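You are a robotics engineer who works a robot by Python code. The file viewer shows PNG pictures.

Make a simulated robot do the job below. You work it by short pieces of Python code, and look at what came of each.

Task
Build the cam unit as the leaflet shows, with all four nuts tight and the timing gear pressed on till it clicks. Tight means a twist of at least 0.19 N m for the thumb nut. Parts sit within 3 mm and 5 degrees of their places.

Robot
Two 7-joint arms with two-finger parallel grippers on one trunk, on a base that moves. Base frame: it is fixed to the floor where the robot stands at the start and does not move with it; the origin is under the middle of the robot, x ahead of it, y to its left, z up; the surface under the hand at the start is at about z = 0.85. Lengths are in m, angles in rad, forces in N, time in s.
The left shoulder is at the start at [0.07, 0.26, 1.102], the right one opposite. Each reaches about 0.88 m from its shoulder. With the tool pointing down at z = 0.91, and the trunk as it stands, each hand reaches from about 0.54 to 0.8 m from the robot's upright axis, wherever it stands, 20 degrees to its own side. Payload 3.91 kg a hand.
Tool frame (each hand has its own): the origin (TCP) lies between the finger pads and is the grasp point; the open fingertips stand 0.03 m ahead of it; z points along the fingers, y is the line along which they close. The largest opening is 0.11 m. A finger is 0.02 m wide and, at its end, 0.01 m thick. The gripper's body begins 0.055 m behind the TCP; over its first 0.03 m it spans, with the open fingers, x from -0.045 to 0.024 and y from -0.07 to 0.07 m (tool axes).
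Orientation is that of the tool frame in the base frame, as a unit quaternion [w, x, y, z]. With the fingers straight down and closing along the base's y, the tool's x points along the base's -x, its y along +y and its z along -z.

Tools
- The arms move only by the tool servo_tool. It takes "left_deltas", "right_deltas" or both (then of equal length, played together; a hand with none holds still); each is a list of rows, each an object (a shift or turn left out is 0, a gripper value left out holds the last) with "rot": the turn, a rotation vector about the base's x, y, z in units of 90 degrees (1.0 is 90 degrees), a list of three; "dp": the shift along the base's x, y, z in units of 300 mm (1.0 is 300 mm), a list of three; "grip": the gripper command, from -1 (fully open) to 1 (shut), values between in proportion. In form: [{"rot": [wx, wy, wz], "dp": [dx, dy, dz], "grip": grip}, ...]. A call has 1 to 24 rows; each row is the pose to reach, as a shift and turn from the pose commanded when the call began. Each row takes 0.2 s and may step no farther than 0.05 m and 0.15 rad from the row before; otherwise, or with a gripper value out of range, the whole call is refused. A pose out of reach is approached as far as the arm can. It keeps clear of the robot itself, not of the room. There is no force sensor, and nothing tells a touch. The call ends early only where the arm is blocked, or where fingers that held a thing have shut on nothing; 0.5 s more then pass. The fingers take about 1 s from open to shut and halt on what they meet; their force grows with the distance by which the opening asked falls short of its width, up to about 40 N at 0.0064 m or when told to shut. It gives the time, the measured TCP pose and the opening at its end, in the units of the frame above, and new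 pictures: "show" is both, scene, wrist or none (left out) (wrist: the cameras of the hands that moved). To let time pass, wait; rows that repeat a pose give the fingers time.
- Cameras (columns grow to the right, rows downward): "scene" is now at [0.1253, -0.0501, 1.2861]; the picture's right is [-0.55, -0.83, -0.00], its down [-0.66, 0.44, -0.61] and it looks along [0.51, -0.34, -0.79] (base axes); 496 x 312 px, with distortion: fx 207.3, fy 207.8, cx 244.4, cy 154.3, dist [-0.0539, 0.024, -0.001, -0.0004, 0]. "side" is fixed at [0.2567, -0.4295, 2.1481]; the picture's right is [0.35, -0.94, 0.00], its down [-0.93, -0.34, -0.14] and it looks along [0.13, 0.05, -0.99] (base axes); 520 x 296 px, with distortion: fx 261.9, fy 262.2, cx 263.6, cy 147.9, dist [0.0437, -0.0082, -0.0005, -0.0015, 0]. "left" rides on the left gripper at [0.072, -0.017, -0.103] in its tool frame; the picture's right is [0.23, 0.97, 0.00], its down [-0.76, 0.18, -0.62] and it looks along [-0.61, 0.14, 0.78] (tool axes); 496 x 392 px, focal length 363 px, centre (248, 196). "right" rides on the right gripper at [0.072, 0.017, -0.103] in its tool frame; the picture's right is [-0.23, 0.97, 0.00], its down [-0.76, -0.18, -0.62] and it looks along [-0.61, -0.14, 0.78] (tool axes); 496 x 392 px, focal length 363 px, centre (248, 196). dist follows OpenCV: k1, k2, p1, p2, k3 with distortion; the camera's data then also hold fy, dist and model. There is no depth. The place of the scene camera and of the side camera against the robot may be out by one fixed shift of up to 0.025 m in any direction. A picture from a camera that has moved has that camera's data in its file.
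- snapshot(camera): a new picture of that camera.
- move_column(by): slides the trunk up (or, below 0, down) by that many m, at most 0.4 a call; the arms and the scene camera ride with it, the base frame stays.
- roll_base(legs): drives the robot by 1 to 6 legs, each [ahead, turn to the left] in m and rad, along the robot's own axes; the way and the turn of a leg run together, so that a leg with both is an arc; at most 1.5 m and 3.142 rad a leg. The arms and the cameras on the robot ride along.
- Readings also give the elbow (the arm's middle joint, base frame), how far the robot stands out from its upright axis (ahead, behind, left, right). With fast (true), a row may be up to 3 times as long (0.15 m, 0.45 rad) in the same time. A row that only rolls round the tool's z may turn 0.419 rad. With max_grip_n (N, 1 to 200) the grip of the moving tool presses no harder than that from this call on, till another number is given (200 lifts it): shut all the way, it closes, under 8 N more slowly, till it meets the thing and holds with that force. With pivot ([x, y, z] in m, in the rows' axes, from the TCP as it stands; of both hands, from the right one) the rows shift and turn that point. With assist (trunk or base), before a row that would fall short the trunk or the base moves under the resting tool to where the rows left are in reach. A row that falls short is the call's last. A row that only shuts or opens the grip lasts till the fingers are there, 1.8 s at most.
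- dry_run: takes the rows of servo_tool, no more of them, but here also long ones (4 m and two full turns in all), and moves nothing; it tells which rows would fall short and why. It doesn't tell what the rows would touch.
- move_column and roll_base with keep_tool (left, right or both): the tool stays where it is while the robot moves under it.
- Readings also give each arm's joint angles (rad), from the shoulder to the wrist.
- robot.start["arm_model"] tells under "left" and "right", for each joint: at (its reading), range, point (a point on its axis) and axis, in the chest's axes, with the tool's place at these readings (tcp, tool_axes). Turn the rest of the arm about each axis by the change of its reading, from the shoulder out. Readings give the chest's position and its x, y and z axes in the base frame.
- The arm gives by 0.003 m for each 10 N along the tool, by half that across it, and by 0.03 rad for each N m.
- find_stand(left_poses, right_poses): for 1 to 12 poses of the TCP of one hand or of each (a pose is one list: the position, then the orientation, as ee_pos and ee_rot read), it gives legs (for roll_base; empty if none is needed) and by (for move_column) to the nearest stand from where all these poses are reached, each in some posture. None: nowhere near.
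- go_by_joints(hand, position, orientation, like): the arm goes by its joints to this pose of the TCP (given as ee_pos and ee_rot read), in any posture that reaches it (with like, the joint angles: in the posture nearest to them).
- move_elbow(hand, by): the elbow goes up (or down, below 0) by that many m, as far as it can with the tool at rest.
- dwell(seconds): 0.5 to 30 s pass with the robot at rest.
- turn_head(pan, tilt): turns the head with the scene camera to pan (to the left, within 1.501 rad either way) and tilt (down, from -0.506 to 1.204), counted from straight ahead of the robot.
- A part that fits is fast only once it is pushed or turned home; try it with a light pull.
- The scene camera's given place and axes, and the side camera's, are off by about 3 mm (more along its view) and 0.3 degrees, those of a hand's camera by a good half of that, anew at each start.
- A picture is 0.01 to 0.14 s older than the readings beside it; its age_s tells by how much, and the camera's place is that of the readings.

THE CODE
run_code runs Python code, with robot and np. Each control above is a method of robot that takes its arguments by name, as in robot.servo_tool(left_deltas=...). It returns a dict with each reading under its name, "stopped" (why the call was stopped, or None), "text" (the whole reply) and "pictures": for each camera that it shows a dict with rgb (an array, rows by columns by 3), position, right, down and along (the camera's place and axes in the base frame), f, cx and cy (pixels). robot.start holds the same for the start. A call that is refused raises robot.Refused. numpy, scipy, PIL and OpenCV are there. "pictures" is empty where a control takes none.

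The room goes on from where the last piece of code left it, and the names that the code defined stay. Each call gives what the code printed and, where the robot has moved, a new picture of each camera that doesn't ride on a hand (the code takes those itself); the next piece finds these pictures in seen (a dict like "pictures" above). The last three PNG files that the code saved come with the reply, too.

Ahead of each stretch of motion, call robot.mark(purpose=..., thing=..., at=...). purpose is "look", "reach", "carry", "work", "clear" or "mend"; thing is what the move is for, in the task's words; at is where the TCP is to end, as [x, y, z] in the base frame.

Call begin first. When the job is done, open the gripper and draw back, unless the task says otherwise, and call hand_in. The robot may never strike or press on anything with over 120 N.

Request:
begin()

```text
The code runs in /workdir/runs/start0.
t: 0.0
left_ee_pos: [0.4565, -0.0374, 1.1939]
left_ee_rot: [0.0, 0.0, 1.0, -0.001]
left_width: 0.11
left_joint angles: [2.714, -0.211, -2.248, 1.356, -0.771, 1.274, -2.997]
left_elbow: [0.2368, 0.1545, 1.4246]
right_ee_pos: [0.383, -0.5043, 1.1917]
right_ee_rot: [0.0, -0.001, 1.0, 0.0]
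right_width: 0.1102
right_joint angles: [-0.101, 2.56, 0.155, 1.639, -1.442, 0.976, 1.845]
right_elbow: [0.1357, -0.466, 1.4153]
trunk travel left (down, up): [-0.612, 0.328]
robot x, y, heading: [0.0007, -0.0018, 0.001]
stands out: [0.501, 0.284, 0.327, 0.574]
chest position: [0.001, 0.0004, 1.1032]
chest axes: [[1.0, 0.0, -0.0001], [0.0, 1.0, 0.0002], [0.0001, -0.0002, 1.0]]
head pan, tilt: [-0.585, 0.913]
at 0 s; pictures: scene, side
```

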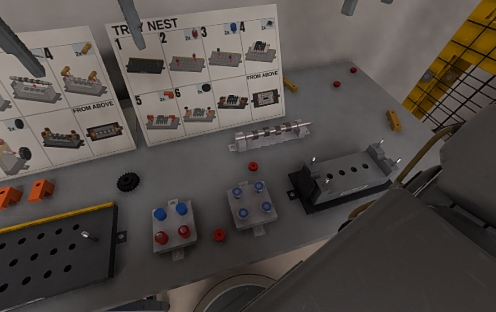

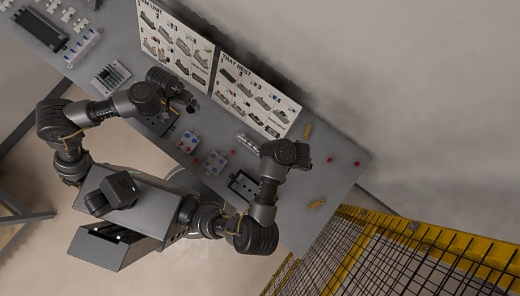

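```python
import cv2, json
from PIL import Image
print(robot.start.keys())
print(robot.start['text'])
print(robot.start['arm_model'])
def save(img,name,s=3,crop=None):
    a=np.asarray(img)
    if crop is not None:
        x0,y0,x1,y1=crop; a=a[y0:y1,x0:x1]
    a=cv2.resize(a,None,fx=s,fy=s,interpolation=cv2.INTER_CUBIC)
    Image.fromarray(a).save(name)
for k,v in robot.start['pictures'].items():
    print(k,{kk:vv for kk,vv in v.items() if kk!='rgb'})
save(robot.start['pictures']['scene']['rgb'],'scene.png')
r=robot.snapshot(camera='left'); print(r.keys(), r['text'])
save(r['pictures']['left']['rgb'],'l.png',2)
r=robot.snapshot(camera='right')
save(r['pictures']['right']['rgb'],'r.png',2)
print({kk:vv for kk,vv in r['pictures']['right'].items() if kk!='rgb'})
```

```text
dict_keys(['stopped', 'text', 't', 'left_ee_pos', 'left_ee_rot', 'left_width', 'left_joint angles', 'left_elbow', 'right_ee_pos', 'right_ee_rot', 'right_width', 'right_joint angles', 'right_elbow', 'trunk travel left (down, up)', 'robot x, y, heading', 'stands out', 'chest position', 'chest axes', 'head pan, tilt', 'pictures', 'arm_model'])
t: 0.0
left_ee_pos: [0.4565, -0.0374, 1.1939]
left_ee_rot: [0.0, 0.0, 1.0, -0.001]
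left_width: 0.11
left_joint angles: [2.714, -0.211, -2.248, 1.356, -0.771, 1.274, -2.997]
left_elbow: [0.2368, 0.1545, 1.4246]
right_ee_pos: [0.383, -0.5043, 1.1917]
right_ee_rot: [0.0, -0.001, 1.0, 0.0]
right_width: 0.1102
right_joint angles: [-0.101, 2.56, 0.155, 1.639, -1.442, 0.976, 1.845]
right_elbow: [0.1357, -0.466, 1.4153]
trunk travel left (down, up): [-0.612, 0.328]
robot x, y, heading: [0.0007, -0.0018, 0.001]
stands out: [0.501, 0.284, 0.327, 0.574]
chest position: [0.001, 0.0004, 1.1032]
chest axes: [[1.0, 0.0, -0.0001], [0.0, 1.0, 0.0002], [0.0001, -0.0002, 1.0]]
head pan, tilt: [-0.585, 0.913]
{'left': {'at': [2.71346, -0.21066, -2.24798, 1.35682, -0.77161, 1.27357, -2.99621], 'range': [[-1.15192, 2.96706], [-0.40143, 2.56563], [-2.56563, 2.56563], [0.03491, 2.51327], [-1.46608, 1.46608], [-2.00713, 2.00713], [-3.00197, 3.00197]], 'point': [[0.0699, 0.188, 0.0], [0.0699, 0.2604, 0.0], [0.1159, 0.2367, 0.101], [0.2391, 0.1577, 0.324], [0.382, -0.0267, 0.3049], [0.4553, -0.0375, 0.2822], [0.4553, -0.0375, 0.2272]], 'axis': [[0.0, -1.0, 0.0002], [-0.9098, 0.0001, 0.4151], [-0.4059, 0.2089, -0.8897], [0.7634, 0.6127, -0.2044], [-0.29, 0.0424, -0.9561], [0.1448, 0.9895, -0.0001], [0.0002, 0.0001, 1.0]], 'slides': [False, False, False, False, False, False, False], 'tcp': [0.4553, -0.0375, 0.0922], 'tool_axes': [[-1.0, -0.0001, 0.0002], [-0.0001, 1.0, -0.0001], [-0.0002, -0.0001, -1.0]]}, 'right': {'at': [-0.10036, 2.56005, 0.15499, 1.63939, -1.44251, 0.97634, 1.84481], 'range': [[-1.15192, 2.96706], [-0.40143, 2.56563], [-2.56563, 2.56563], [0.03491, 2.51327], [-1.46608, 1.46608], [-2.00713, 2.00713], [-3.00197, 3.00197]], 'point': [[0.0699, -0.1875, 0.0001], [0.0699, -0.2599, 0.0001], [0.0794, -0.3222, 0.0945], [0.1323, -0.4637, 0.3143], [0.3652, -0.4418, 0.3234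], [0.3826, -0.5037, 0.28], [0.3826, -0.5037, 0.225]], 'axis': [[0.0, -1.0, 0.0002], [-0.995, 0.0, 0.1001], [0.0837, -0.5492, 0.8315], [-0.0992, 0.8257, 0.5553], [0.1514, -0.539, 0.8286], [0.9627, 0.2705, 0.0001], [0.0001, -0.0002, -1.0]], 'slides': [False, False, False, False, False, False, False], 'tcp': [0.3826, -0.5037, 0.09], 'tool_axes': [[-1.0, 0.0001, -0.0001], [0.0001, 1.0, -0.0002], [0.0001, -0.0002, -1.0]]}}
scene {'position': array([ 0.1253, -0.0501,  1.2861]), 'right': array([-5.526e-01, -8.335e-01, -1.000e-04]), 'down': array([-0.6591,  0.4371, -0.6119]), 'along': array([ 0.5101, -0.3381, -0.7909]), 'f': 207.3, 'cx': 244.4, 'cy': 154.3, 'fy': 207.8, 'dist': array([-0.0539,  0.024 , -0.001 , -0.0004,  0.    ]), 'model': 'radial', 'age_s': 0.03}
right {'position': array([ 0.3103, -0.4875,  1.2952]), 'right': array([2.271e-01, 9.739e-01, 6.000e-04]), 'down': array([ 0.7613, -0.1778,  0.6236]), 'along': array([ 0.6074, -0.1411, -0.7818]), 'f': 363.1, 'cx': 248.0, 'cy': 196.0, 'age_s': 0.039}
left {'position': array([ 0.3825, -0.0543,  1.2989]), 'right': array([-0.228 ,  0.9736,  0.0016]), 'down': array([0.7615, 0.1773, 0.6234]), 'along': array([ 0.6067,  0.1434, -0.7819]), 'f': 363.1, 'cx': 248.0, 'cy': 196.0, 'age_s': 0.027}
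side {'position': array([ 0.2567, -0.4295,  2.1481]), 'right': array([ 0.3452, -0.9385,  0.    ]), 'down': array([-0.9294, -0.3418, -0.1394]), 'along': array([ 0.1308,  0.0481, -0.9902]), 'f': 261.9, 'cx': 263.6, 'cy': 147.9, 'fy': 262.2, 'dist': array([ 0.0437, -0.0082, -0.0005, -0.0015,  0.    ]), 'model': 'radial', 'age_s': 0.039}
dict_keys(['stopped', 'text', 'taken', 'pictures']) taken
{'position': array([ 0.3103, -0.4875,  1.2952]), 'right': array([2.271e-01, 9.739e-01, 6.000e-04]), 'down': array([ 0.7613, -0.1778,  0.6236]), 'along': array([ 0.6074, -0.1411, -0.7818]), 'f': 363.1, 'cx': 248.0, 'cy': 196.0, 'age_s': 0.039}
at 0 s; pictures: scene.png, l.png, r.png
```

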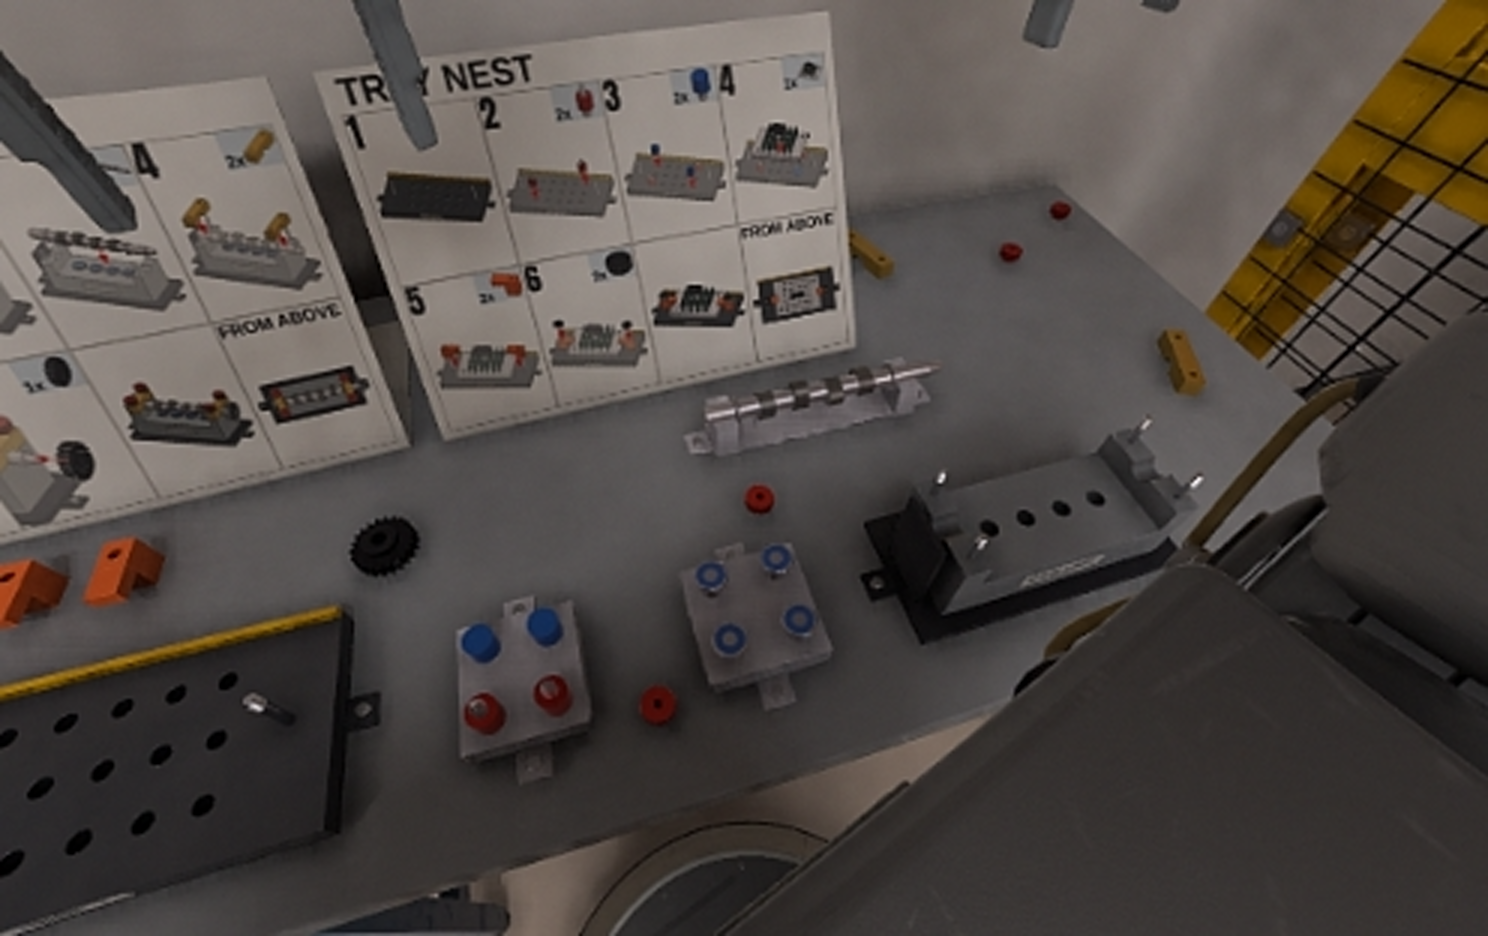

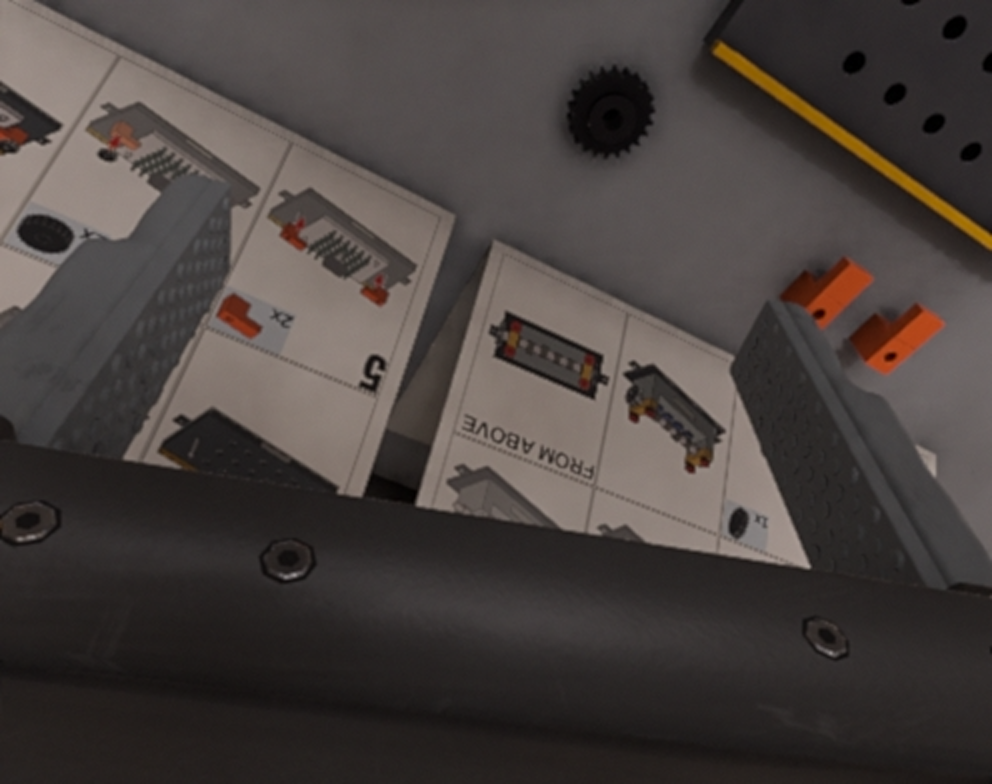

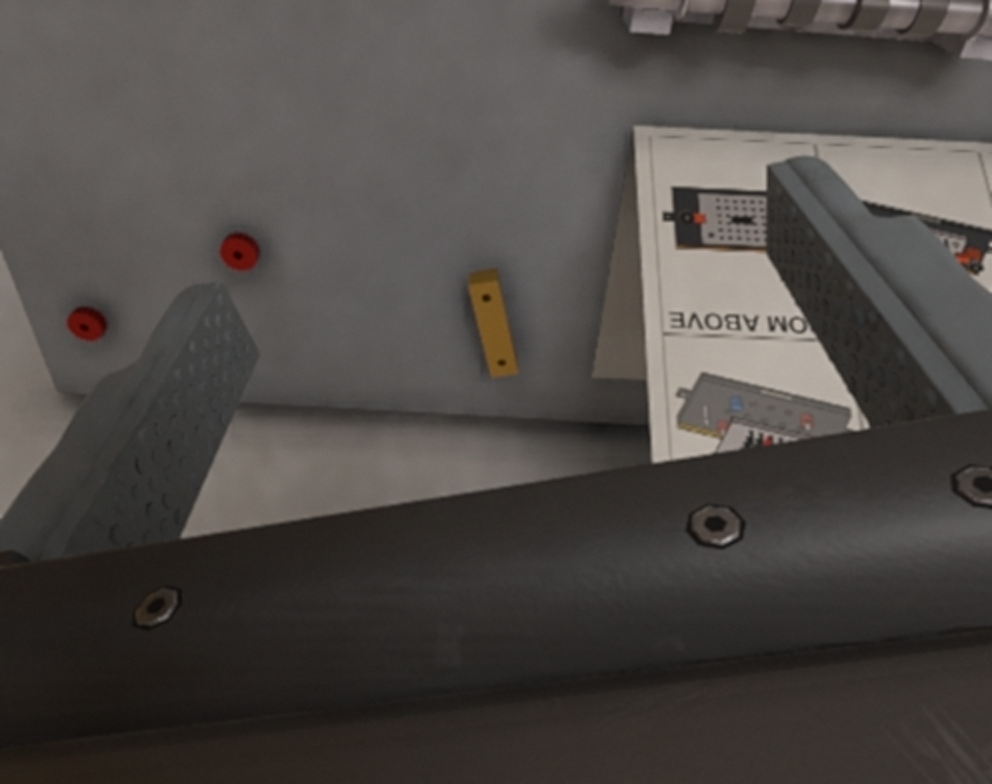

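```python
save(robot.start['pictures']['side']['rgb'],'side.png',3)
robot.mark(purpose='look',thing='cam unit leaflet',at=[0.4565,-0.0374,1.1939])
r=robot.turn_head(pan=0.05,tilt=0.55)
print(r['text'])
save(r['pictures']['scene']['rgb'],'scene.png')
```

```text
t: 1.4
left_ee_pos: [0.4565, -0.0374, 1.1939]
left_ee_rot: [0.0, 0.0, 1.0, -0.001]
left_width: 0.11
left_joint angles: [2.714, -0.211, -2.248, 1.356, -0.771, 1.274, -2.997]
left_elbow: [0.2368, 0.1545, 1.4246]
right_ee_pos: [0.383, -0.5043, 1.1917]
right_ee_rot: [0.0, -0.001, 1.0, 0.0]
right_width: 0.1102
right_joint angles: [-0.101, 2.56, 0.155, 1.639, -1.443, 0.976, 1.845]
right_elbow: [0.1357, -0.466, 1.4153]
trunk travel left (down, up): [-0.612, 0.328]
robot x, y, heading: [0.0007, -0.0018, 0.001]
stands out: [0.501, 0.284, 0.327, 0.574]
chest position: [0.0011, 0.0004, 1.1032]
chest axes: [[1.0, 0.0, -0.0001], [0.0, 1.0, 0.0002], [0.0001, -0.0002, 1.0]]
head pan, tilt: [0.049, 0.552]
at 1 s; pictures: scene, side, side.png, scene.png
```

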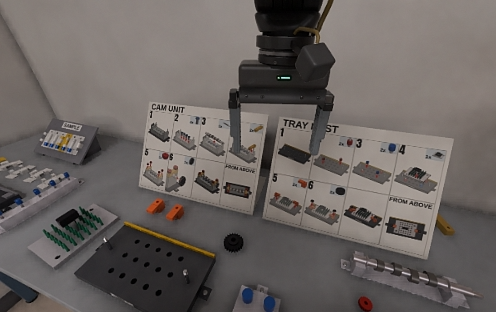

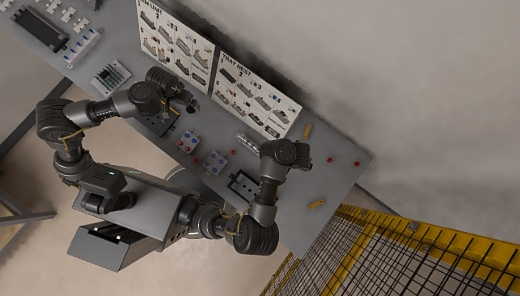

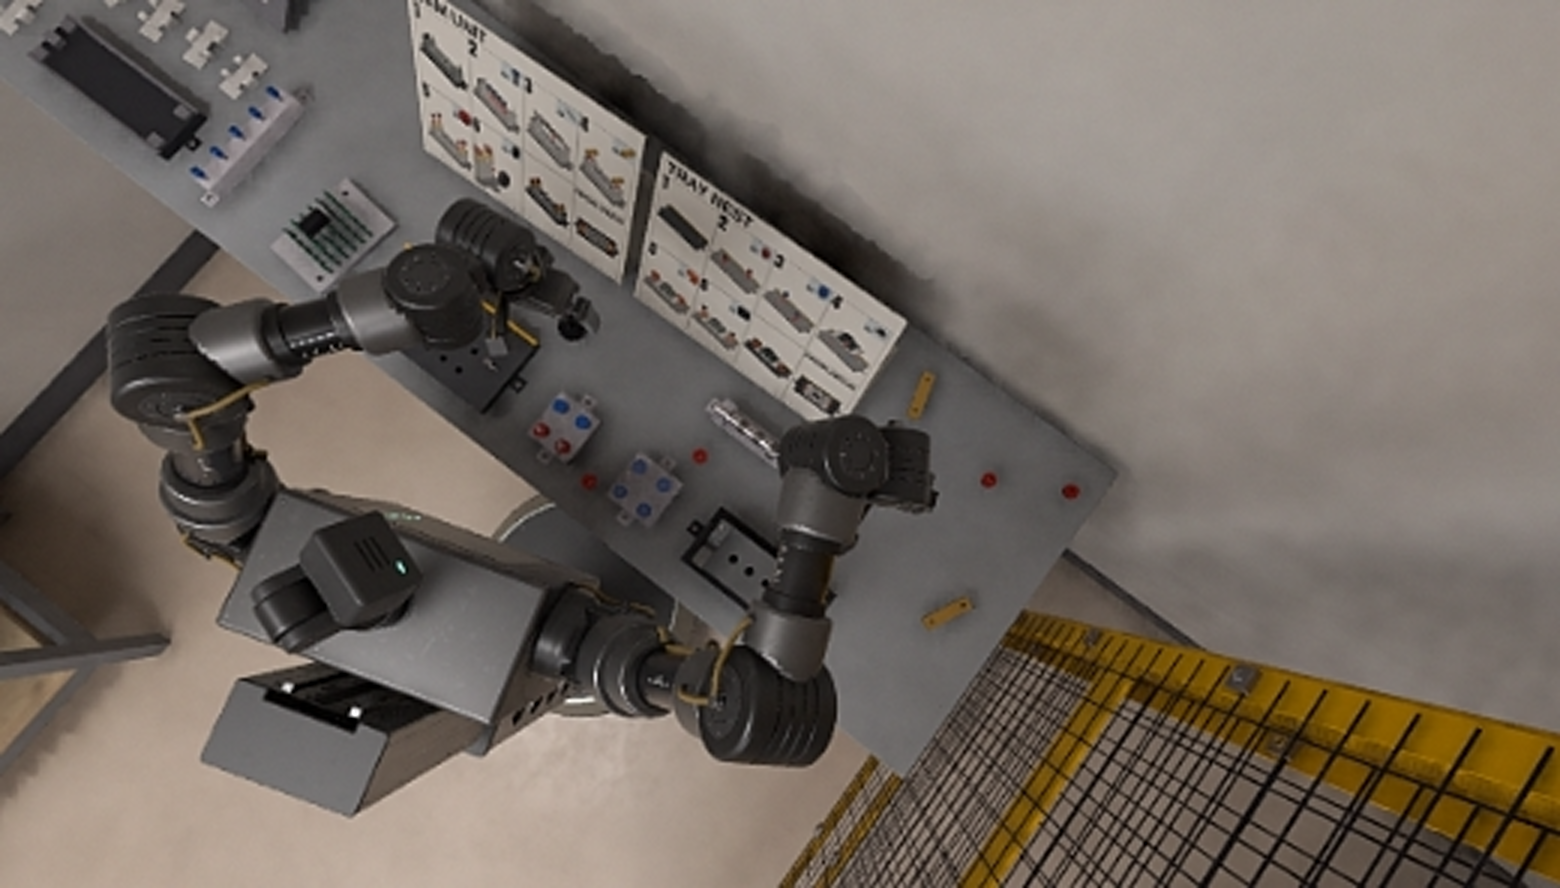

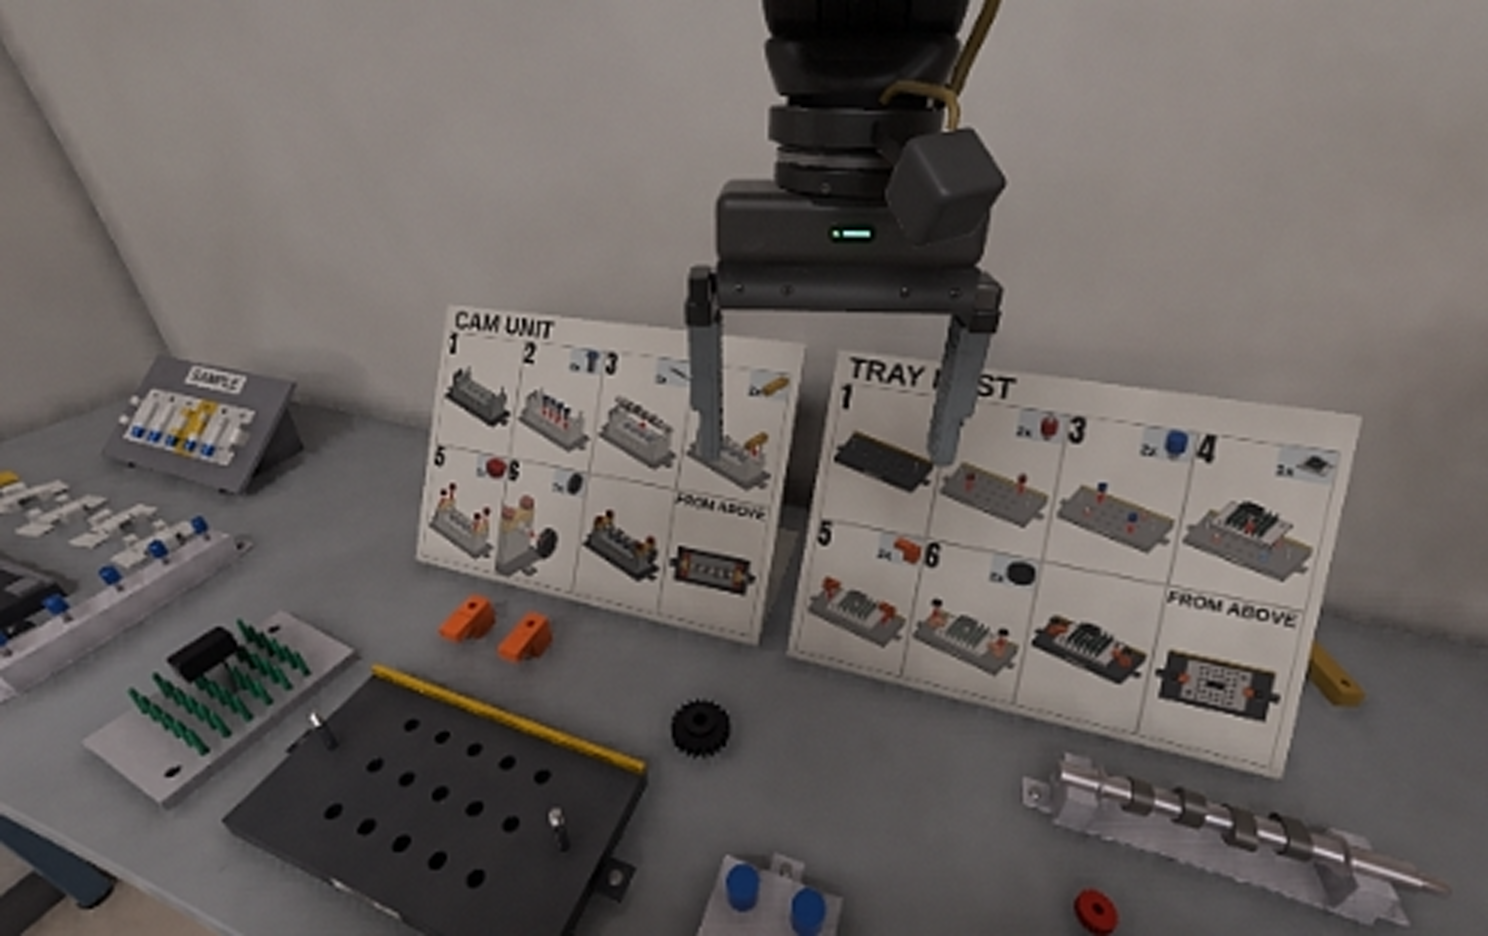

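```python
from scipy.spatial.transform import Rotation as Rot
np.set_printoptions(precision=4,suppress=True,linewidth=160)
P={}  # stored pictures
P['s0']=robot.start['pictures']['scene']; P['side0']=robot.start['pictures']['side']
P['l0']=robot.start['pictures']['left']; P['r0']=robot.start['pictures']['right']
def snap(cam,n=4):
    ps=[robot.snapshot(camera=cam)['pictures'][cam] for i in range(n)]
    p=dict(ps[-1]); p['rgb']=np.clip(np.mean([q['rgb'].astype(np.float32) for q in ps],0)+0.5,0,255).astype(np.uint8)
    return p
P['s1']=snap('scene',6)
def KD(p):
    K=np.array([[p['f'],0,p['cx']],[0,p.get('fy',p['f']),p['cy']],[0,0,1.]])
    D=np.array(p.get('dist',np.zeros(5)),float)
    return K,D
def camR(p):
    R=np.array([p['right'],p['down'],p['along']],float).T
    u,s,vt=np.linalg.svd(R); return u@vt
def ray(p,uv):
    K,D=KD(p)
    x=cv2.undistortPointsIter(np.array(uv,float).reshape(1,1,2),K,D,None,None,(3,50,1e-9)).ravel()
    d=camR(p)@np.array([x[0],x[1],1.]); return np.array(p['position'],float),d/np.linalg.norm(d)
def onz(p,uv,z):
    o,d=ray(p,uv); return o+d*(z-o[2])/d[2]
def proj(p,X):
    K,D=KD(p); X=np.atleast_2d(np.array(X,float))
    Xc=(X-p['position'])@camR(p)
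    uv,_=cv2.projectPoints(Xc.reshape(-1,1,3),np.zeros(3),np.zeros(3),K,D); return uv.reshape(-1,2)
def tri(obs):
    A=np.zeros((3,3));b=np.zeros(3);rs=[]
    for p,uv in obs:
        o,d=ray(p,uv); M=np.eye(3)-np.outer(d,d); A+=M;b+=M@o; rs.append((o,M))
    X=np.linalg.solve(A,b); return X,[round(float(np.linalg.norm(M@(X-o))),4) for o,M in rs]
def U(x,y,s=3,o=(0,0)): return ((x+0.5)/s-0.5+o[0],(y+0.5)/s-0.5+o[1])
print('gear',tri([(P['s0'],U(381,538)),(P['s1'],U(701,718)),(P['l0'],U(612,119,2))]))
print('nutA',tri([(P['s0'],U(1011,250)),(P['r0'],U(238,255,2)),(P['side0'],U(989,480))]))
print('nutB',tri([(P['s0'],U(1060,208)),(P['r0'],U(84,327,2)),(P['side0'],U(1071,491))]))
print('nutC',tri([(P['s0'],U(760,496)),(P['side0'],U(699,456))]))
print('nutD',tri([(P['s0'],U(658,704)),(P['side0'],U(590,481))]))
print('leaf BR',tri([(P['s0'],U(410,446)),(P['s1'],U(757,644)),(P['l0'],U(496,241,2))]))
print('leaf BL',tri([(P['s1'],U(416,561)),(P['side0'],U(424,151))]))
print('leaf TR',tri([(P['s1'],U(805,345)),(P['side0'],U(647,136))]))
print('leaf2 BR',tri([(P['s0'],U(856,346)),(P['r0'],U(635,127,2))]))
print('leaf2 TR',tri([(P['s0'],U(828,12)),(P['side0'],U(906,321))]))
print('leaf2 BL',tri([(P['s0'],U(445,439)),(P['l0'],U(455,214,2))]))
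save(P['s1']['rgb'],'a.png',8,(130,95,280,220))
```

```text
gear (array([0.5107, 0.0509, 0.8404]), [0.0005, 0.001, 0.0008])
nutA (array([ 0.4884, -0.6962,  0.8609]), [0.0047, 0.0103, 0.0069])
nutB (array([ 0.5158, -0.8248,  0.8636]), [0.0058, 0.0096, 0.0051])
nutC (array([ 0.3566, -0.2299,  0.865 ]), [0.0009, 0.0009])
nutD (array([ 0.257 , -0.0775,  0.863 ]), [0.0009, 0.0009])
leaf BR (array([0.6169, 0.0026, 0.8221]), [0.0011, 0.0009, 0.0016])
leaf BL (array([0.6876, 0.4008, 0.857 ]), [0.0021, 0.0021])
leaf TR (array([ 0.7351, -0.0363,  1.1059]), [0.0009, 0.0009])
leaf2 BR (array([ 0.4772, -0.4386,  0.8378]), [0.0018, 0.0018])
leaf2 TR (array([ 0.6074, -0.4669,  1.1079]), [0.0005, 0.0005])
leaf2 BL (array([ 0.5997, -0.0304,  0.8294]), [0.0017, 0.0017])
at 1 s; pictures: a.png
```

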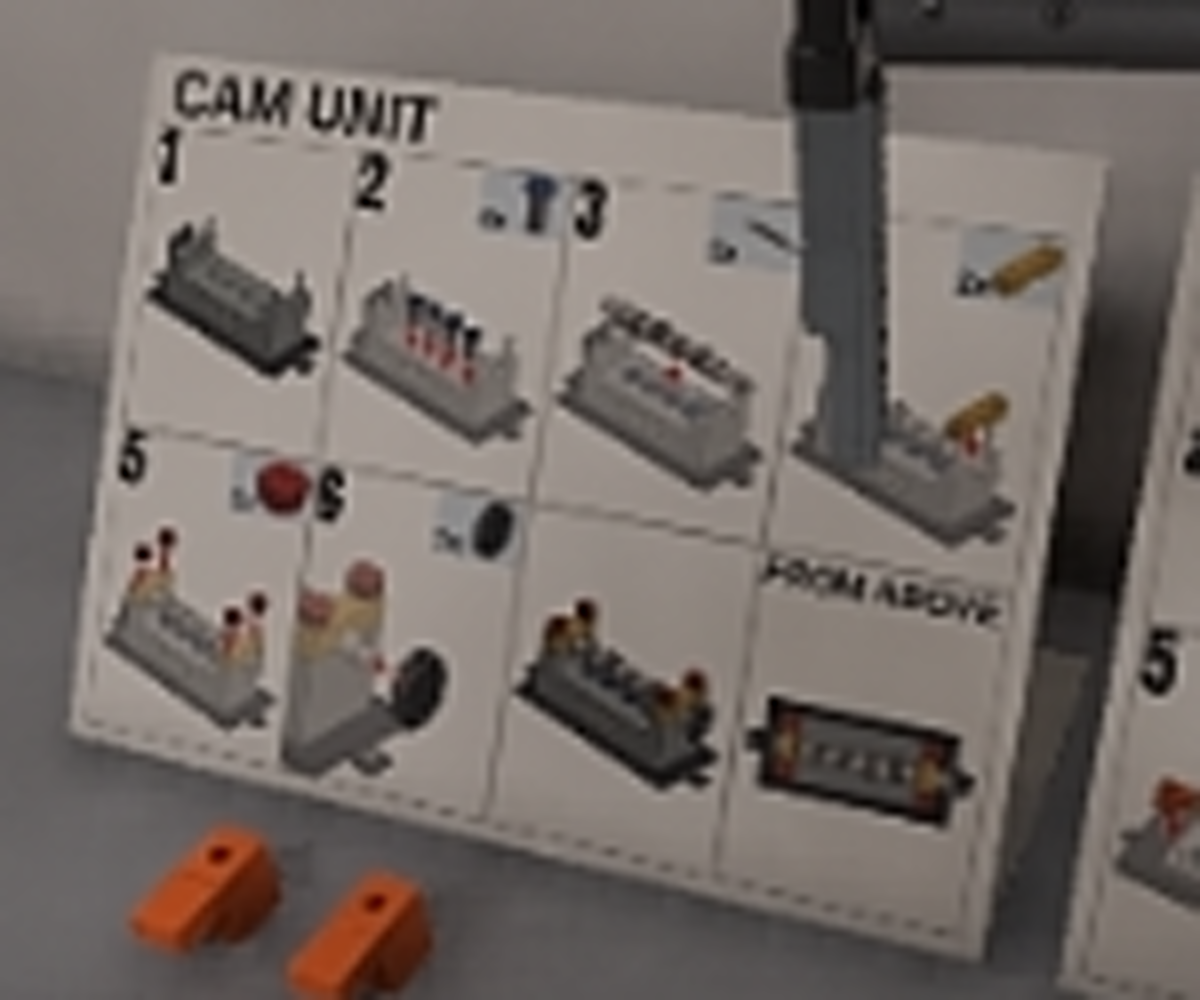

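```python
P['l0']=snap('left',8); P['r0']=snap('right',8); P['side0']=snap('side',8)
a=P['l0']['rgb'][::-1,::-1]
def gam(a,g=0.6): return (255*(np.asarray(a)/255.)**g).astype(np.uint8)
save(gam(a),'a.png',8,(100,100,260,250))
save(gam(P['l0']['rgb'],0.4),'b.png',12,(270,20,340,90))
save(gam(P['s0']['rgb']),'c.png',7,(215,105,415,245))
```

```text
at 1 s; pictures: a.png, b.png, c.png
```

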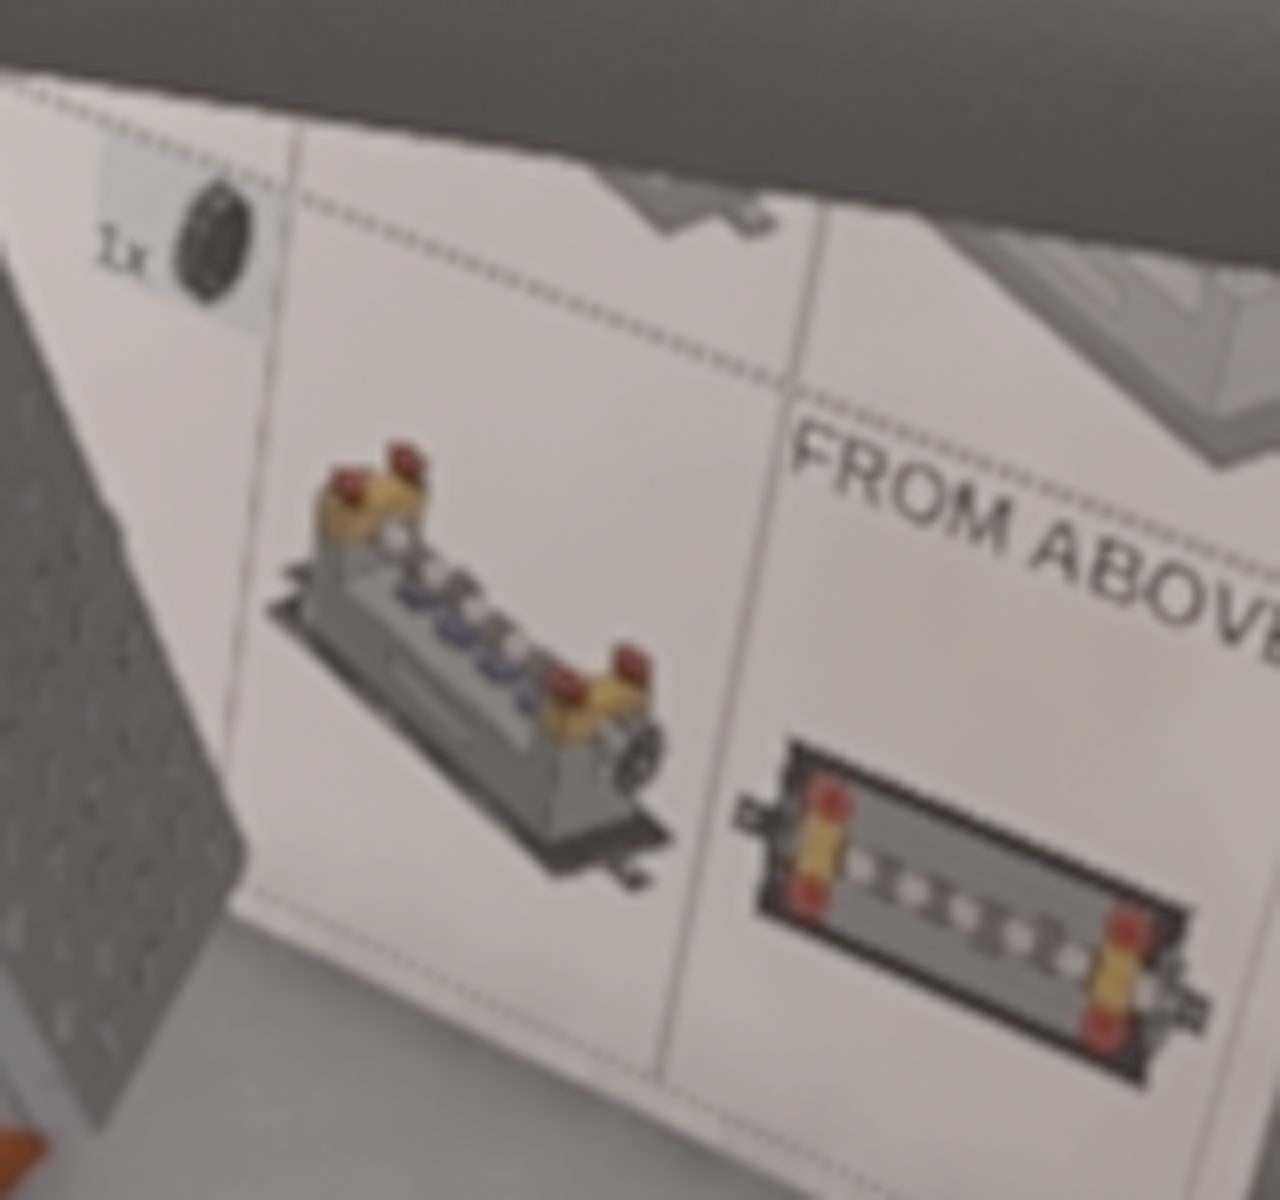

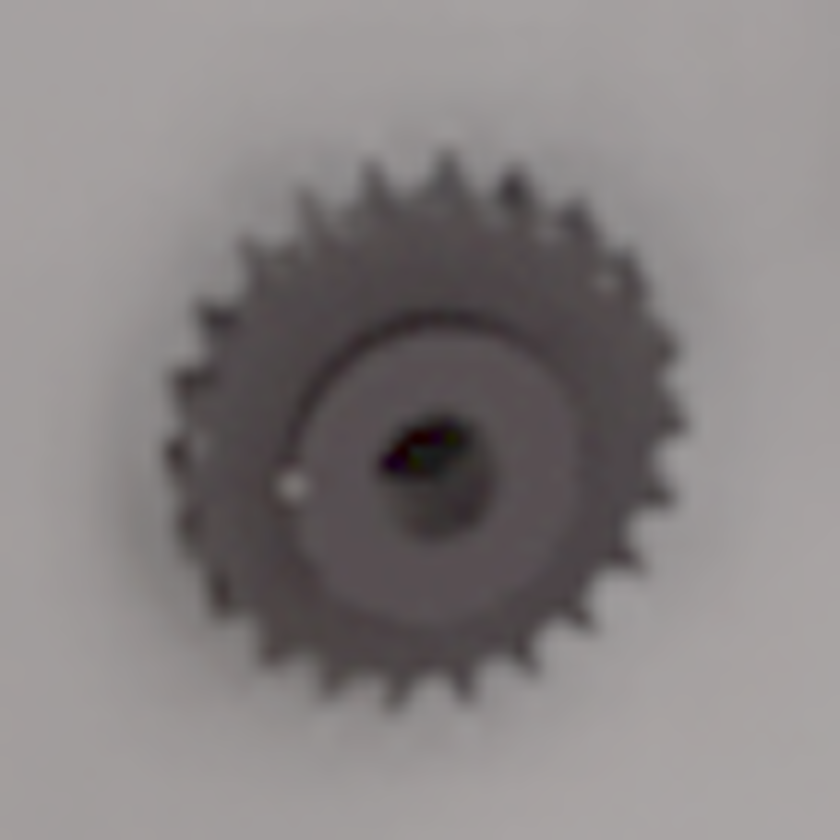

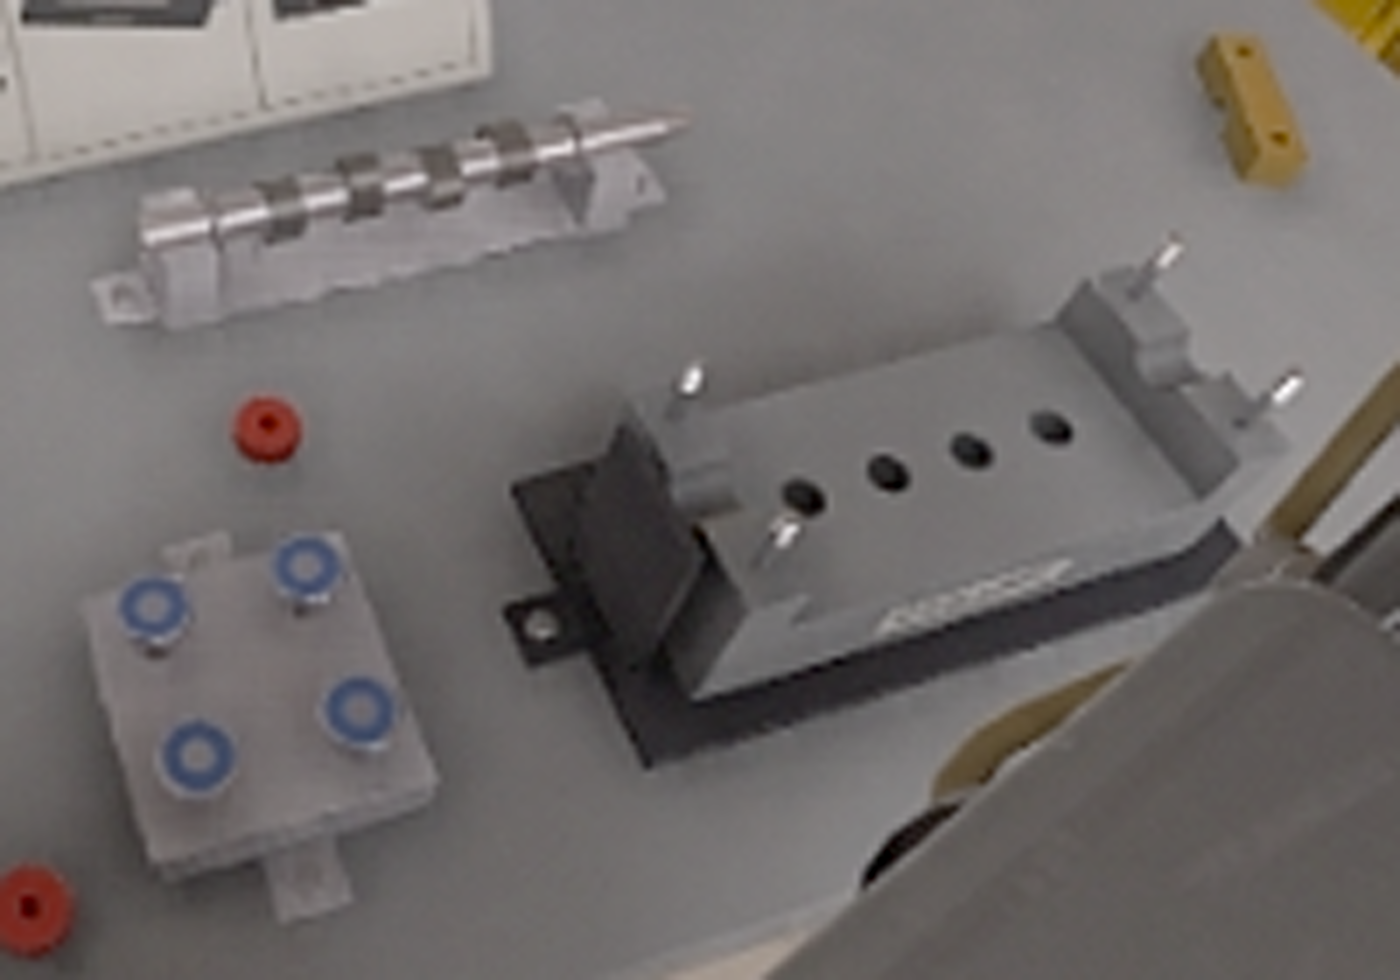

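```python
from scipy.optimize import least_squares
obs={'gear':[('s0',U(381,538)),('s1',U(701,718)),('l0',U(437,478,12,(270,20)))],
'nutA':[('s0',U(1011,250)),('r0',U(238,255,2)),('side0',U(989,480))],
'nutB':[('s0',U(1060,208)),('r0',U(84,327,2)),('side0',U(1071,491))],
'nutC':[('s0',U(760,496)),('side0',U(699,456)),('s1',U(1097,909))],
'nutD':[('s0',U(658,704)),('side0',U(590,481))],
'lBR':[('s0',U(410,446)),('s1',U(757,644)),('l0',U(496,241,2)),('side0',U(622,286))],
'l2BR':[('s0',U(856,346)),('r0',U(635,127,2)),('s1',U(1282,777))],
'l2BL':[('s0',U(445,439)),('l0',U(455,214,2)),('s1',U(787,656)),('side0',U(634,296))],
'l2TR':[('s0',U(828,12)),('side0',U(906,321)),('s1',U(1361,415))],
'lBL':[('s1',U(416,561)),('side0',U(424,151))],
'lTR':[('s1',U(805,345)),('side0',U(647,136)),('s0',U(265,76))],
'caph':[('r0',U(486,298,2)),('s1',U(1345,683)),('side0',U(917,409))],
'tabc':[('r0',U(55,392,2)),('s0',U(1056,183)),('side0',U(1117,473))],
}
def shifted(k,sh):
    p=dict(P[k])
    if k[0]=='s': p['position']=np.array(p['position'])+sh
    return p
def res(sh):
    out=[]
    for n,ob in obs.items():
        o=[(shifted(k,sh),uv) for k,uv in ob]
        X,_=tri(o)
        for p,uv in o: out+=list(proj(p,X)[0]-uv)
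    for k,X,uv in [('s1',(0.4565,-0.0374+0.06,1.1639),U(711,460)),('s1',(0.4565,-0.0374-0.06,1.1639),U(940,463)),
                   ('s0',(0.4565,-0.0374-0.06,1.1639),U(427,146)),('s0',(0.383,-0.5043+0.06,1.1617),U(1043,43)),('s0',(0.383,-0.5043-0.06,1.1617),U(1160,8))]:
        out+=list(0.5*(proj(shifted(k,sh),X)[0]-uv))
    return np.array(out)
s=least_squares(res,np.zeros(3)); print(s.x, np.round(s.fun,1))
SH=s.x
for n,ob in obs.items(): print(n,tri([(shifted(k,SH),uv) for k,uv in ob]))
```

```text
[ 0.0042 -0.0069  0.0138] [-1.   0.2  0.4  0.3 -1.1 -0.   0.6  0.   1.3 -0.3  0.2 -0.3  0.7  0.3  0.9  0.8 -0.  -0.2 -0.3  0.6 -0.  -0.4  1.5  0.6  0.4  0.1 -0.1 -0.2 -0.7 -0.2  0.6
  0.4 -0.3 -2.6 -0.2 -0.7  0.   0.3  0.6  1.3  0.6  0.3 -0.9  0.3  0.2 -1.7  0.5 -0.3  0.3 -0.1 -0.3  0.1  0.   0.1  0.3 -0.1 -0.6 -0.2  0.5  0.1  0.4 -0.
 -0.2 -0.1 -0.1  0.3  1.6  0.6  0.5  0.6  0.3  0.   0.6  1.9  0.3  0.4 -0.1  0.2  0.7 -1.1 -0.5 -0.7 -0.6 -0.1 -1.5  1.1 -1.6  1.1]
gear (array([0.5025, 0.0425, 0.87  ]), [0.0022, 0.0011, 0.0012])
nutA (array([ 0.4896, -0.6986,  0.8732]), [0.0021, 0.0017, 0.0015])
nutB (array([ 0.5182, -0.8287,  0.873 ]), [0.0027, 0.0016, 0.0011])
nutC (array([ 0.3622, -0.2359,  0.8757]), [0.0017, 0.002, 0.0026])
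nutD (array([ 0.2613, -0.0844,  0.8768]), [0.0009, 0.0009])
lBR (array([ 0.5915, -0.0054,  0.8663]), [0.0018, 0.0022, 0.0033, 0.0035])
l2BR (array([ 0.4735, -0.4394,  0.8575]), [0.0011, 0.0017, 0.0012])
l2BL (array([ 0.5802, -0.0341,  0.8665]), [0.0026, 0.0021, 0.0017, 0.0015])
l2TR (array([ 0.6119, -0.4737,  1.1212]), [0.0008, 0.0004, 0.0005])
lBL (array([0.6919, 0.3939, 0.8709]), [0.0021, 0.0021])
lTR (array([ 0.739 , -0.0435,  1.1204]), [0.0011, 0.0008, 0.0006])
caph (array([ 0.5605, -0.5506,  0.8701]), [0.0024, 0.0016, 0.0015])
tabc (array([ 0.5726, -0.8935,  0.8633]), [0.0031, 0.0022, 0.001])
at 1 s; pictures: none, as the robot has not moved
```

```python
last=r if 'left_ee_pos' in r else robot.start
print(repr(last['left_ee_pos']),repr(last['left_ee_rot']),repr(last['left_joint angles']))
def q2R(q): return Rot.from_quat([q[1],q[2],q[3],q[0]])
def R2q(R):
    q=R.as_quat(); return [float(q[3]),float(q[0]),float(q[1]),float(q[2])]
def pose(h): return np.array(last[h+'_ee_pos'],float), q2R(last[h+'_ee_rot'])
DOWN=Rot.from_matrix(np.diag([-1.,1,-1]))
def yawR(deg): return Rot.from_euler('z',deg,degrees=True)*DOWN
def w2g(w): return float(np.clip(1-2*w/0.11,-1,1))
GR={'left':-1.,'right':-1.}
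def make_path(p0,R0,wps,g0,vmax=0.042,wmax=0.135,blend=0.04,nmin=2,acc=0.018):
    # wps: list of (pos,Rot or None,width or None); corners are rounded, speed ramps up and down
    Ps=[np.array(p0,float)];Rs=[R0];Gs=[g0]
    for w in wps:
        Ps.append(np.array(w[0],float)); Rs.append(w[1] if len(w)>1 and w[1] is not None else Rs[-1])
        Gs.append(w2g(w[2]) if len(w)>2 and w[2] is not None else Gs[-1])
    k=vmax/wmax
    L=[max(np.linalg.norm(Ps[i+1]-Ps[i]),k*(Rs[i+1]*Rs[i].inv()).magnitude(),1e-5) for i in range(len(Ps)-1)]
    S=np.concatenate([[0],np.cumsum(L)]); T=S[-1]
    b=[0]+[min(blend,0.5*L[i-1],0.5*L[i]) for i in range(1,len(L))]+[0]
    def ramp(x,bb):
        if bb<=0 or abs(x)>=bb: return max(x,0.)
        return (x+bb)**2/(4*bb)
    def at(s):
        p=Ps[0].copy();R=Rs[0];g=Gs[0]
        for i in range(len(L)):
            f=(ramp(s-S[i],b[i])-ramp(s-S[i+1],b[i+1]))/L[i]
            p+=f*(Ps[i+1]-Ps[i]); R=Rot.from_rotvec(f*(Rs[i+1]*Rs[i].inv()).as_rotvec())*R; g+=f*(Gs[i+1]-Gs[i])
        return p,R,float(np.clip(g,-1,1))
    n=nmin
    while True:
        v=np.array([min(vmax,acc*(i+0.8),acc*(n-i-0.4)) for i in range(n)])
        if v.sum()>=T: break
        n+=1
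    ss=np.cumsum(v)*T/v.sum()
    return [at(s) for s in ss]
def rows_of(path,p0,R0):
    return [{'dp':[float(x) for x in (p-p0)/0.3],'rot':[float(x) for x in (R*R0.inv()).as_rotvec()/(np.pi/2)],'grip':g} for p,R,g in path]
def report(h):
    p,R=pose(h); e=(R*DOWN.inv()).as_euler('ZYX',degrees=True)
    print(h,'t',last['t'],'pos',p,'ypr',np.round(e,2),'w',last[h+'_width'],'q',np.array(last[h+'_joint angles']),'STOP '+str(last['stopped']) if last['stopped'] else '')
def play(h,path,p0,R0,quiet=False,**kw):
    global last
    n=len(path); nch=-(-n//24); sz=-(-n//nch)
    for i in range(0,n,sz):
        ch=path[i:i+sz]
        last=robot.servo_tool(**{h+'_deltas':rows_of(ch,p0,R0)},**kw)
        GR[h]=ch[-1][2]
        if last['stopped'] or 'short' in last['text']:
            print(last['text']); report(h); return False
        p0,R0=ch[-1][0],ch[-1][1]
    if not quiet: report(h)
    return True
def move(h,wps,vmax=0.042,wmax=0.135,blend=0.04,nmin=2,acc=0.018,dry=False,**kw):
    p0,R0=pose(h); path=make_path(p0,R0,wps,GR[h],vmax,wmax,blend,nmin,acc)
    if dry:
        idx=np.unique(np.linspace(0,len(path)-1,min(24,len(path))).round().astype(int))
        d=robot.dry_run(**{h+'_deltas':rows_of([path[i] for i in idx],p0,R0)}); print(len(path),'rows;',d['text']); return d
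    return play(h,path,p0,R0,**kw)
# hand camera in tool frame
CT={}
for h,k in (('left','l0'),('right','r0')):
    p,R=pose(h); CT[h]=(R.inv().apply(P[k]['position']-p), R.inv()*Rot.from_matrix(camR(P[k]))); print(CT[h][0],CT[h][1].as_matrix().T)
n=np.array([-0.837,0.217,0.5]); rt=np.array([0.25,0.967,0]); rt/=np.linalg.norm(rt); al=-n/np.linalg.norm(n); dn=np.cross(al,rt)
Rc=Rot.from_matrix(np.array([rt,dn,al]).T); cpos=np.array([0.665,0.136,0.927])-Rc.apply([0.0,-0.094,0.255])
Rt=Rc*CT['left'][1].inv(); pt=cpos-Rt.apply(CT['left'][0]); print(pt,(Rt*DOWN.inv()).as_euler('ZYX',degrees=True))
d=move('left',[(pt,Rt)],dry=True); print(d.keys())
```

```text
[0.4565, -0.0374, 1.1939] [0.0, 0.0, 1.0, -0.001] [2.714, -0.211, -2.248, 1.356, -0.771, 1.274, -2.997]
[ 0.074  -0.0171 -0.105 ] [[ 0.228   0.9736 -0.0036]
 [-0.7615  0.1761 -0.6238]
 [-0.6067  0.1449  0.7816]]
[ 0.0727  0.0169 -0.1035] [[-0.229   0.9734 -0.0006]
 [-0.7609 -0.1794 -0.6236]
 [-0.6071 -0.1424  0.7818]]
[0.6022 0.1517 1.066 ] [-28.6274 -20.8282   4.8924]
9 rows; left hand would fall short: row 4, 5, 6, 7, 8, 9 (row 4: joint 3, 7 at its end (1 is at the shoulder); short by 0.012 m and 0.035 rad; another posture of the arm reaches the last pose; with assist the robot looks for a place from which the rows are in reach)
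dict_keys(['stopped', 'text', 'left hand would fall short', 'pictures'])
at 1 s; pictures: scene, side
```

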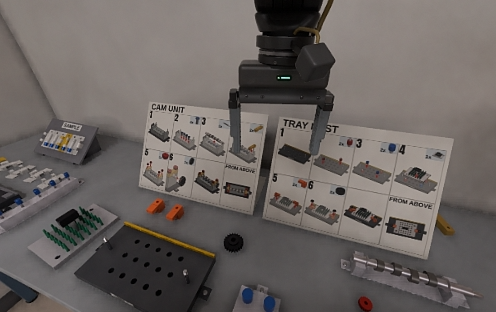

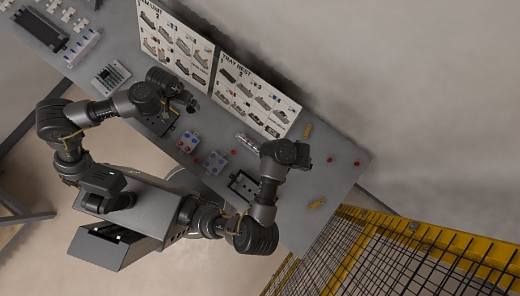

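```python
AM=robot.start['arm_model']
ARM={}
for h in AM:
    m=AM[h]; ax=np.array(m['axis']); ax/=np.linalg.norm(ax,axis=1)[:,None]
    ARM[h]=dict(at=np.array(m['at']),lo=np.array(m['range'])[:,0],hi=np.array(m['range'])[:,1],pt=np.array(m['point']),ax=ax,tcp=np.array(m['tcp']),R=np.array(m['tool_axes']).T)
def rod(a,t):
    K=np.array([[0,-a[2],a[1]],[a[2],0,-a[0]],[-a[1],a[0],0]]); return np.eye(3)+np.sin(t)*K+(1-np.cos(t))*K@K
def fk(h,q):
    A=ARM[h];R=np.eye(3);t=np.zeros(3);pts=[];axs=[]
    for i in range(7):
        pts.append(R@A['pt'][i]+t);axs.append(R@A['ax'][i])
        Ri=rod(A['ax'][i],q[i]-A['at'][i]); t=t+R@(A['pt'][i]-Ri@A['pt'][i]); R=R@Ri
    return R@A['tcp']+t,R@A['R'],np.array(pts),np.array(axs)
def ik(h,p,R,q0,it=60,center=0.0):
    A=ARM[h];q=np.array(q0,float).copy();mid=(A['lo']+A['hi'])/2;hw=(A['hi']-A['lo'])/2
    for k in range(it):
        pp,RR,pts,axs=fk(h,q)
        e=np.concatenate([p-pp,0.3*cv2.Rodrigues(R@RR.T)[0].ravel()])
        if np.linalg.norm(e)<1e-4 and (center==0 or k>it-15): break
        J=np.vstack([np.cross(axs,pp-pts).T,0.3*axs.T])
        W=np.ones(7)
        for rep in range(2):
            Jw=J*W; Ji=Jw.T@np.linalg.inv(Jw@Jw.T+1e-4*np.eye(6)); dq=Ji@e
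            if center and k<it-15:
                x=(q-mid)/hw; g=-center*np.sign(x)*np.abs(x)**5; dq+=W*((np.eye(7)-Ji@Jw)@g)
            bad=((q>=A['hi']-1e-6)&(dq>0))|((q<=A['lo']+1e-6)&(dq<0))
            if not bad.any(): break
            W[bad]=0
        m=np.abs(dq).max(); q=np.clip(q+dq*min(1,0.4/max(m,1e-9)),A['lo'],A['hi'])
    return q,np.linalg.norm(e)
def chest(): return np.array(last['chest position']),np.array(last['chest axes']).T
def toch(p,R,st=None):
    c,C=chest() if st is None else (np.array([st[0],st[1],st[3]]),rod([0,0,1],st[2]))
    return C.T@(np.array(p)-c),C.T@R.as_matrix()
rng=np.random.default_rng(0)
def allik(h,p,R,st=None,n=25):
    pc,Rc=toch(p,R,st);A=ARM[h];out=[]
    for i in range(n):
        q,e=ik(h,pc,Rc,rng.uniform(A['lo'],A['hi']),70,0.5)
        if e<1e-3 and not any(np.abs(q-o).max()<0.4 for o in out): out.append(q)
    return out
def margin(h,q): A=ARM[h]; return np.minimum(q-A['lo'],A['hi']-q)
for q in allik('left',pt,Rt): print(q.round(2),margin('left',q).min().round(2),'elbow',fk('left',q)[2][3])
# fence and bench corners
side=shifted('side0',SH)
for n_,uv,z in [('bench near right',U(902,779),0.86),('bench far right',U(1117,473),0.86),('bench front',U(545,497),0.86),('bench front2',U(0,77),0.86),('fence foot',U(868,757),0.0),('fence foot',U(780,886),0.0),('base',U(495,535),0.25),('base',U(590,717),0.25)]: print(n_,onz(side,uv,z))
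s0=shifted('s0',SH)
print(tri([(side,U(1092,636)),(s0,U(1281,229))]))
print(tri([(side,U(1241,678)),(s0,U(1281,229))]))
for z in (0.2,0.6,1.0,1.4): print(z,onz(side,U(1030,610),z),onz(side,U(1559,728),z))
```

```text
[ 2.21  0.37 -1.9   1.64 -1.23  0.27  2.38] 0.24 elbow [0.3678 0.3706 0.208 ]
bench near right [-0.0036 -0.7182  0.86  ]
bench far right [ 0.5744 -0.895   0.86  ]
bench front [ 0.2108 -0.0214  0.86  ]
bench front2 [0.5611 1.1172 0.86  ]
fence foot [-0.1581 -0.8035  0.    ]
fence foot [-0.5277 -0.6954  0.    ]
base [0.0624 0.2492 0.25  ]
base [-0.2478 -0.1241  0.25  ]
(array([ 0.3068, -0.9076,  0.927 ]), [0.0008, 0.0008])
(array([ 0.3495, -1.1973,  0.8033]), [0.0185, 0.0185])
0.2 [ 0.339  -1.0269  0.2   ] [ 0.5123 -2.2492  0.2   ]
0.6 [ 0.3231 -0.9065  0.6   ] [ 0.4611 -1.8796  0.6   ]
1.0 [ 0.3072 -0.7861  1.    ] [ 0.4098 -1.51    1.    ]
1.4 [ 0.2913 -0.6657  1.4   ] [ 0.3586 -1.1404  1.4   ]
at 1 s; pictures: none, as the robot has not moved
```

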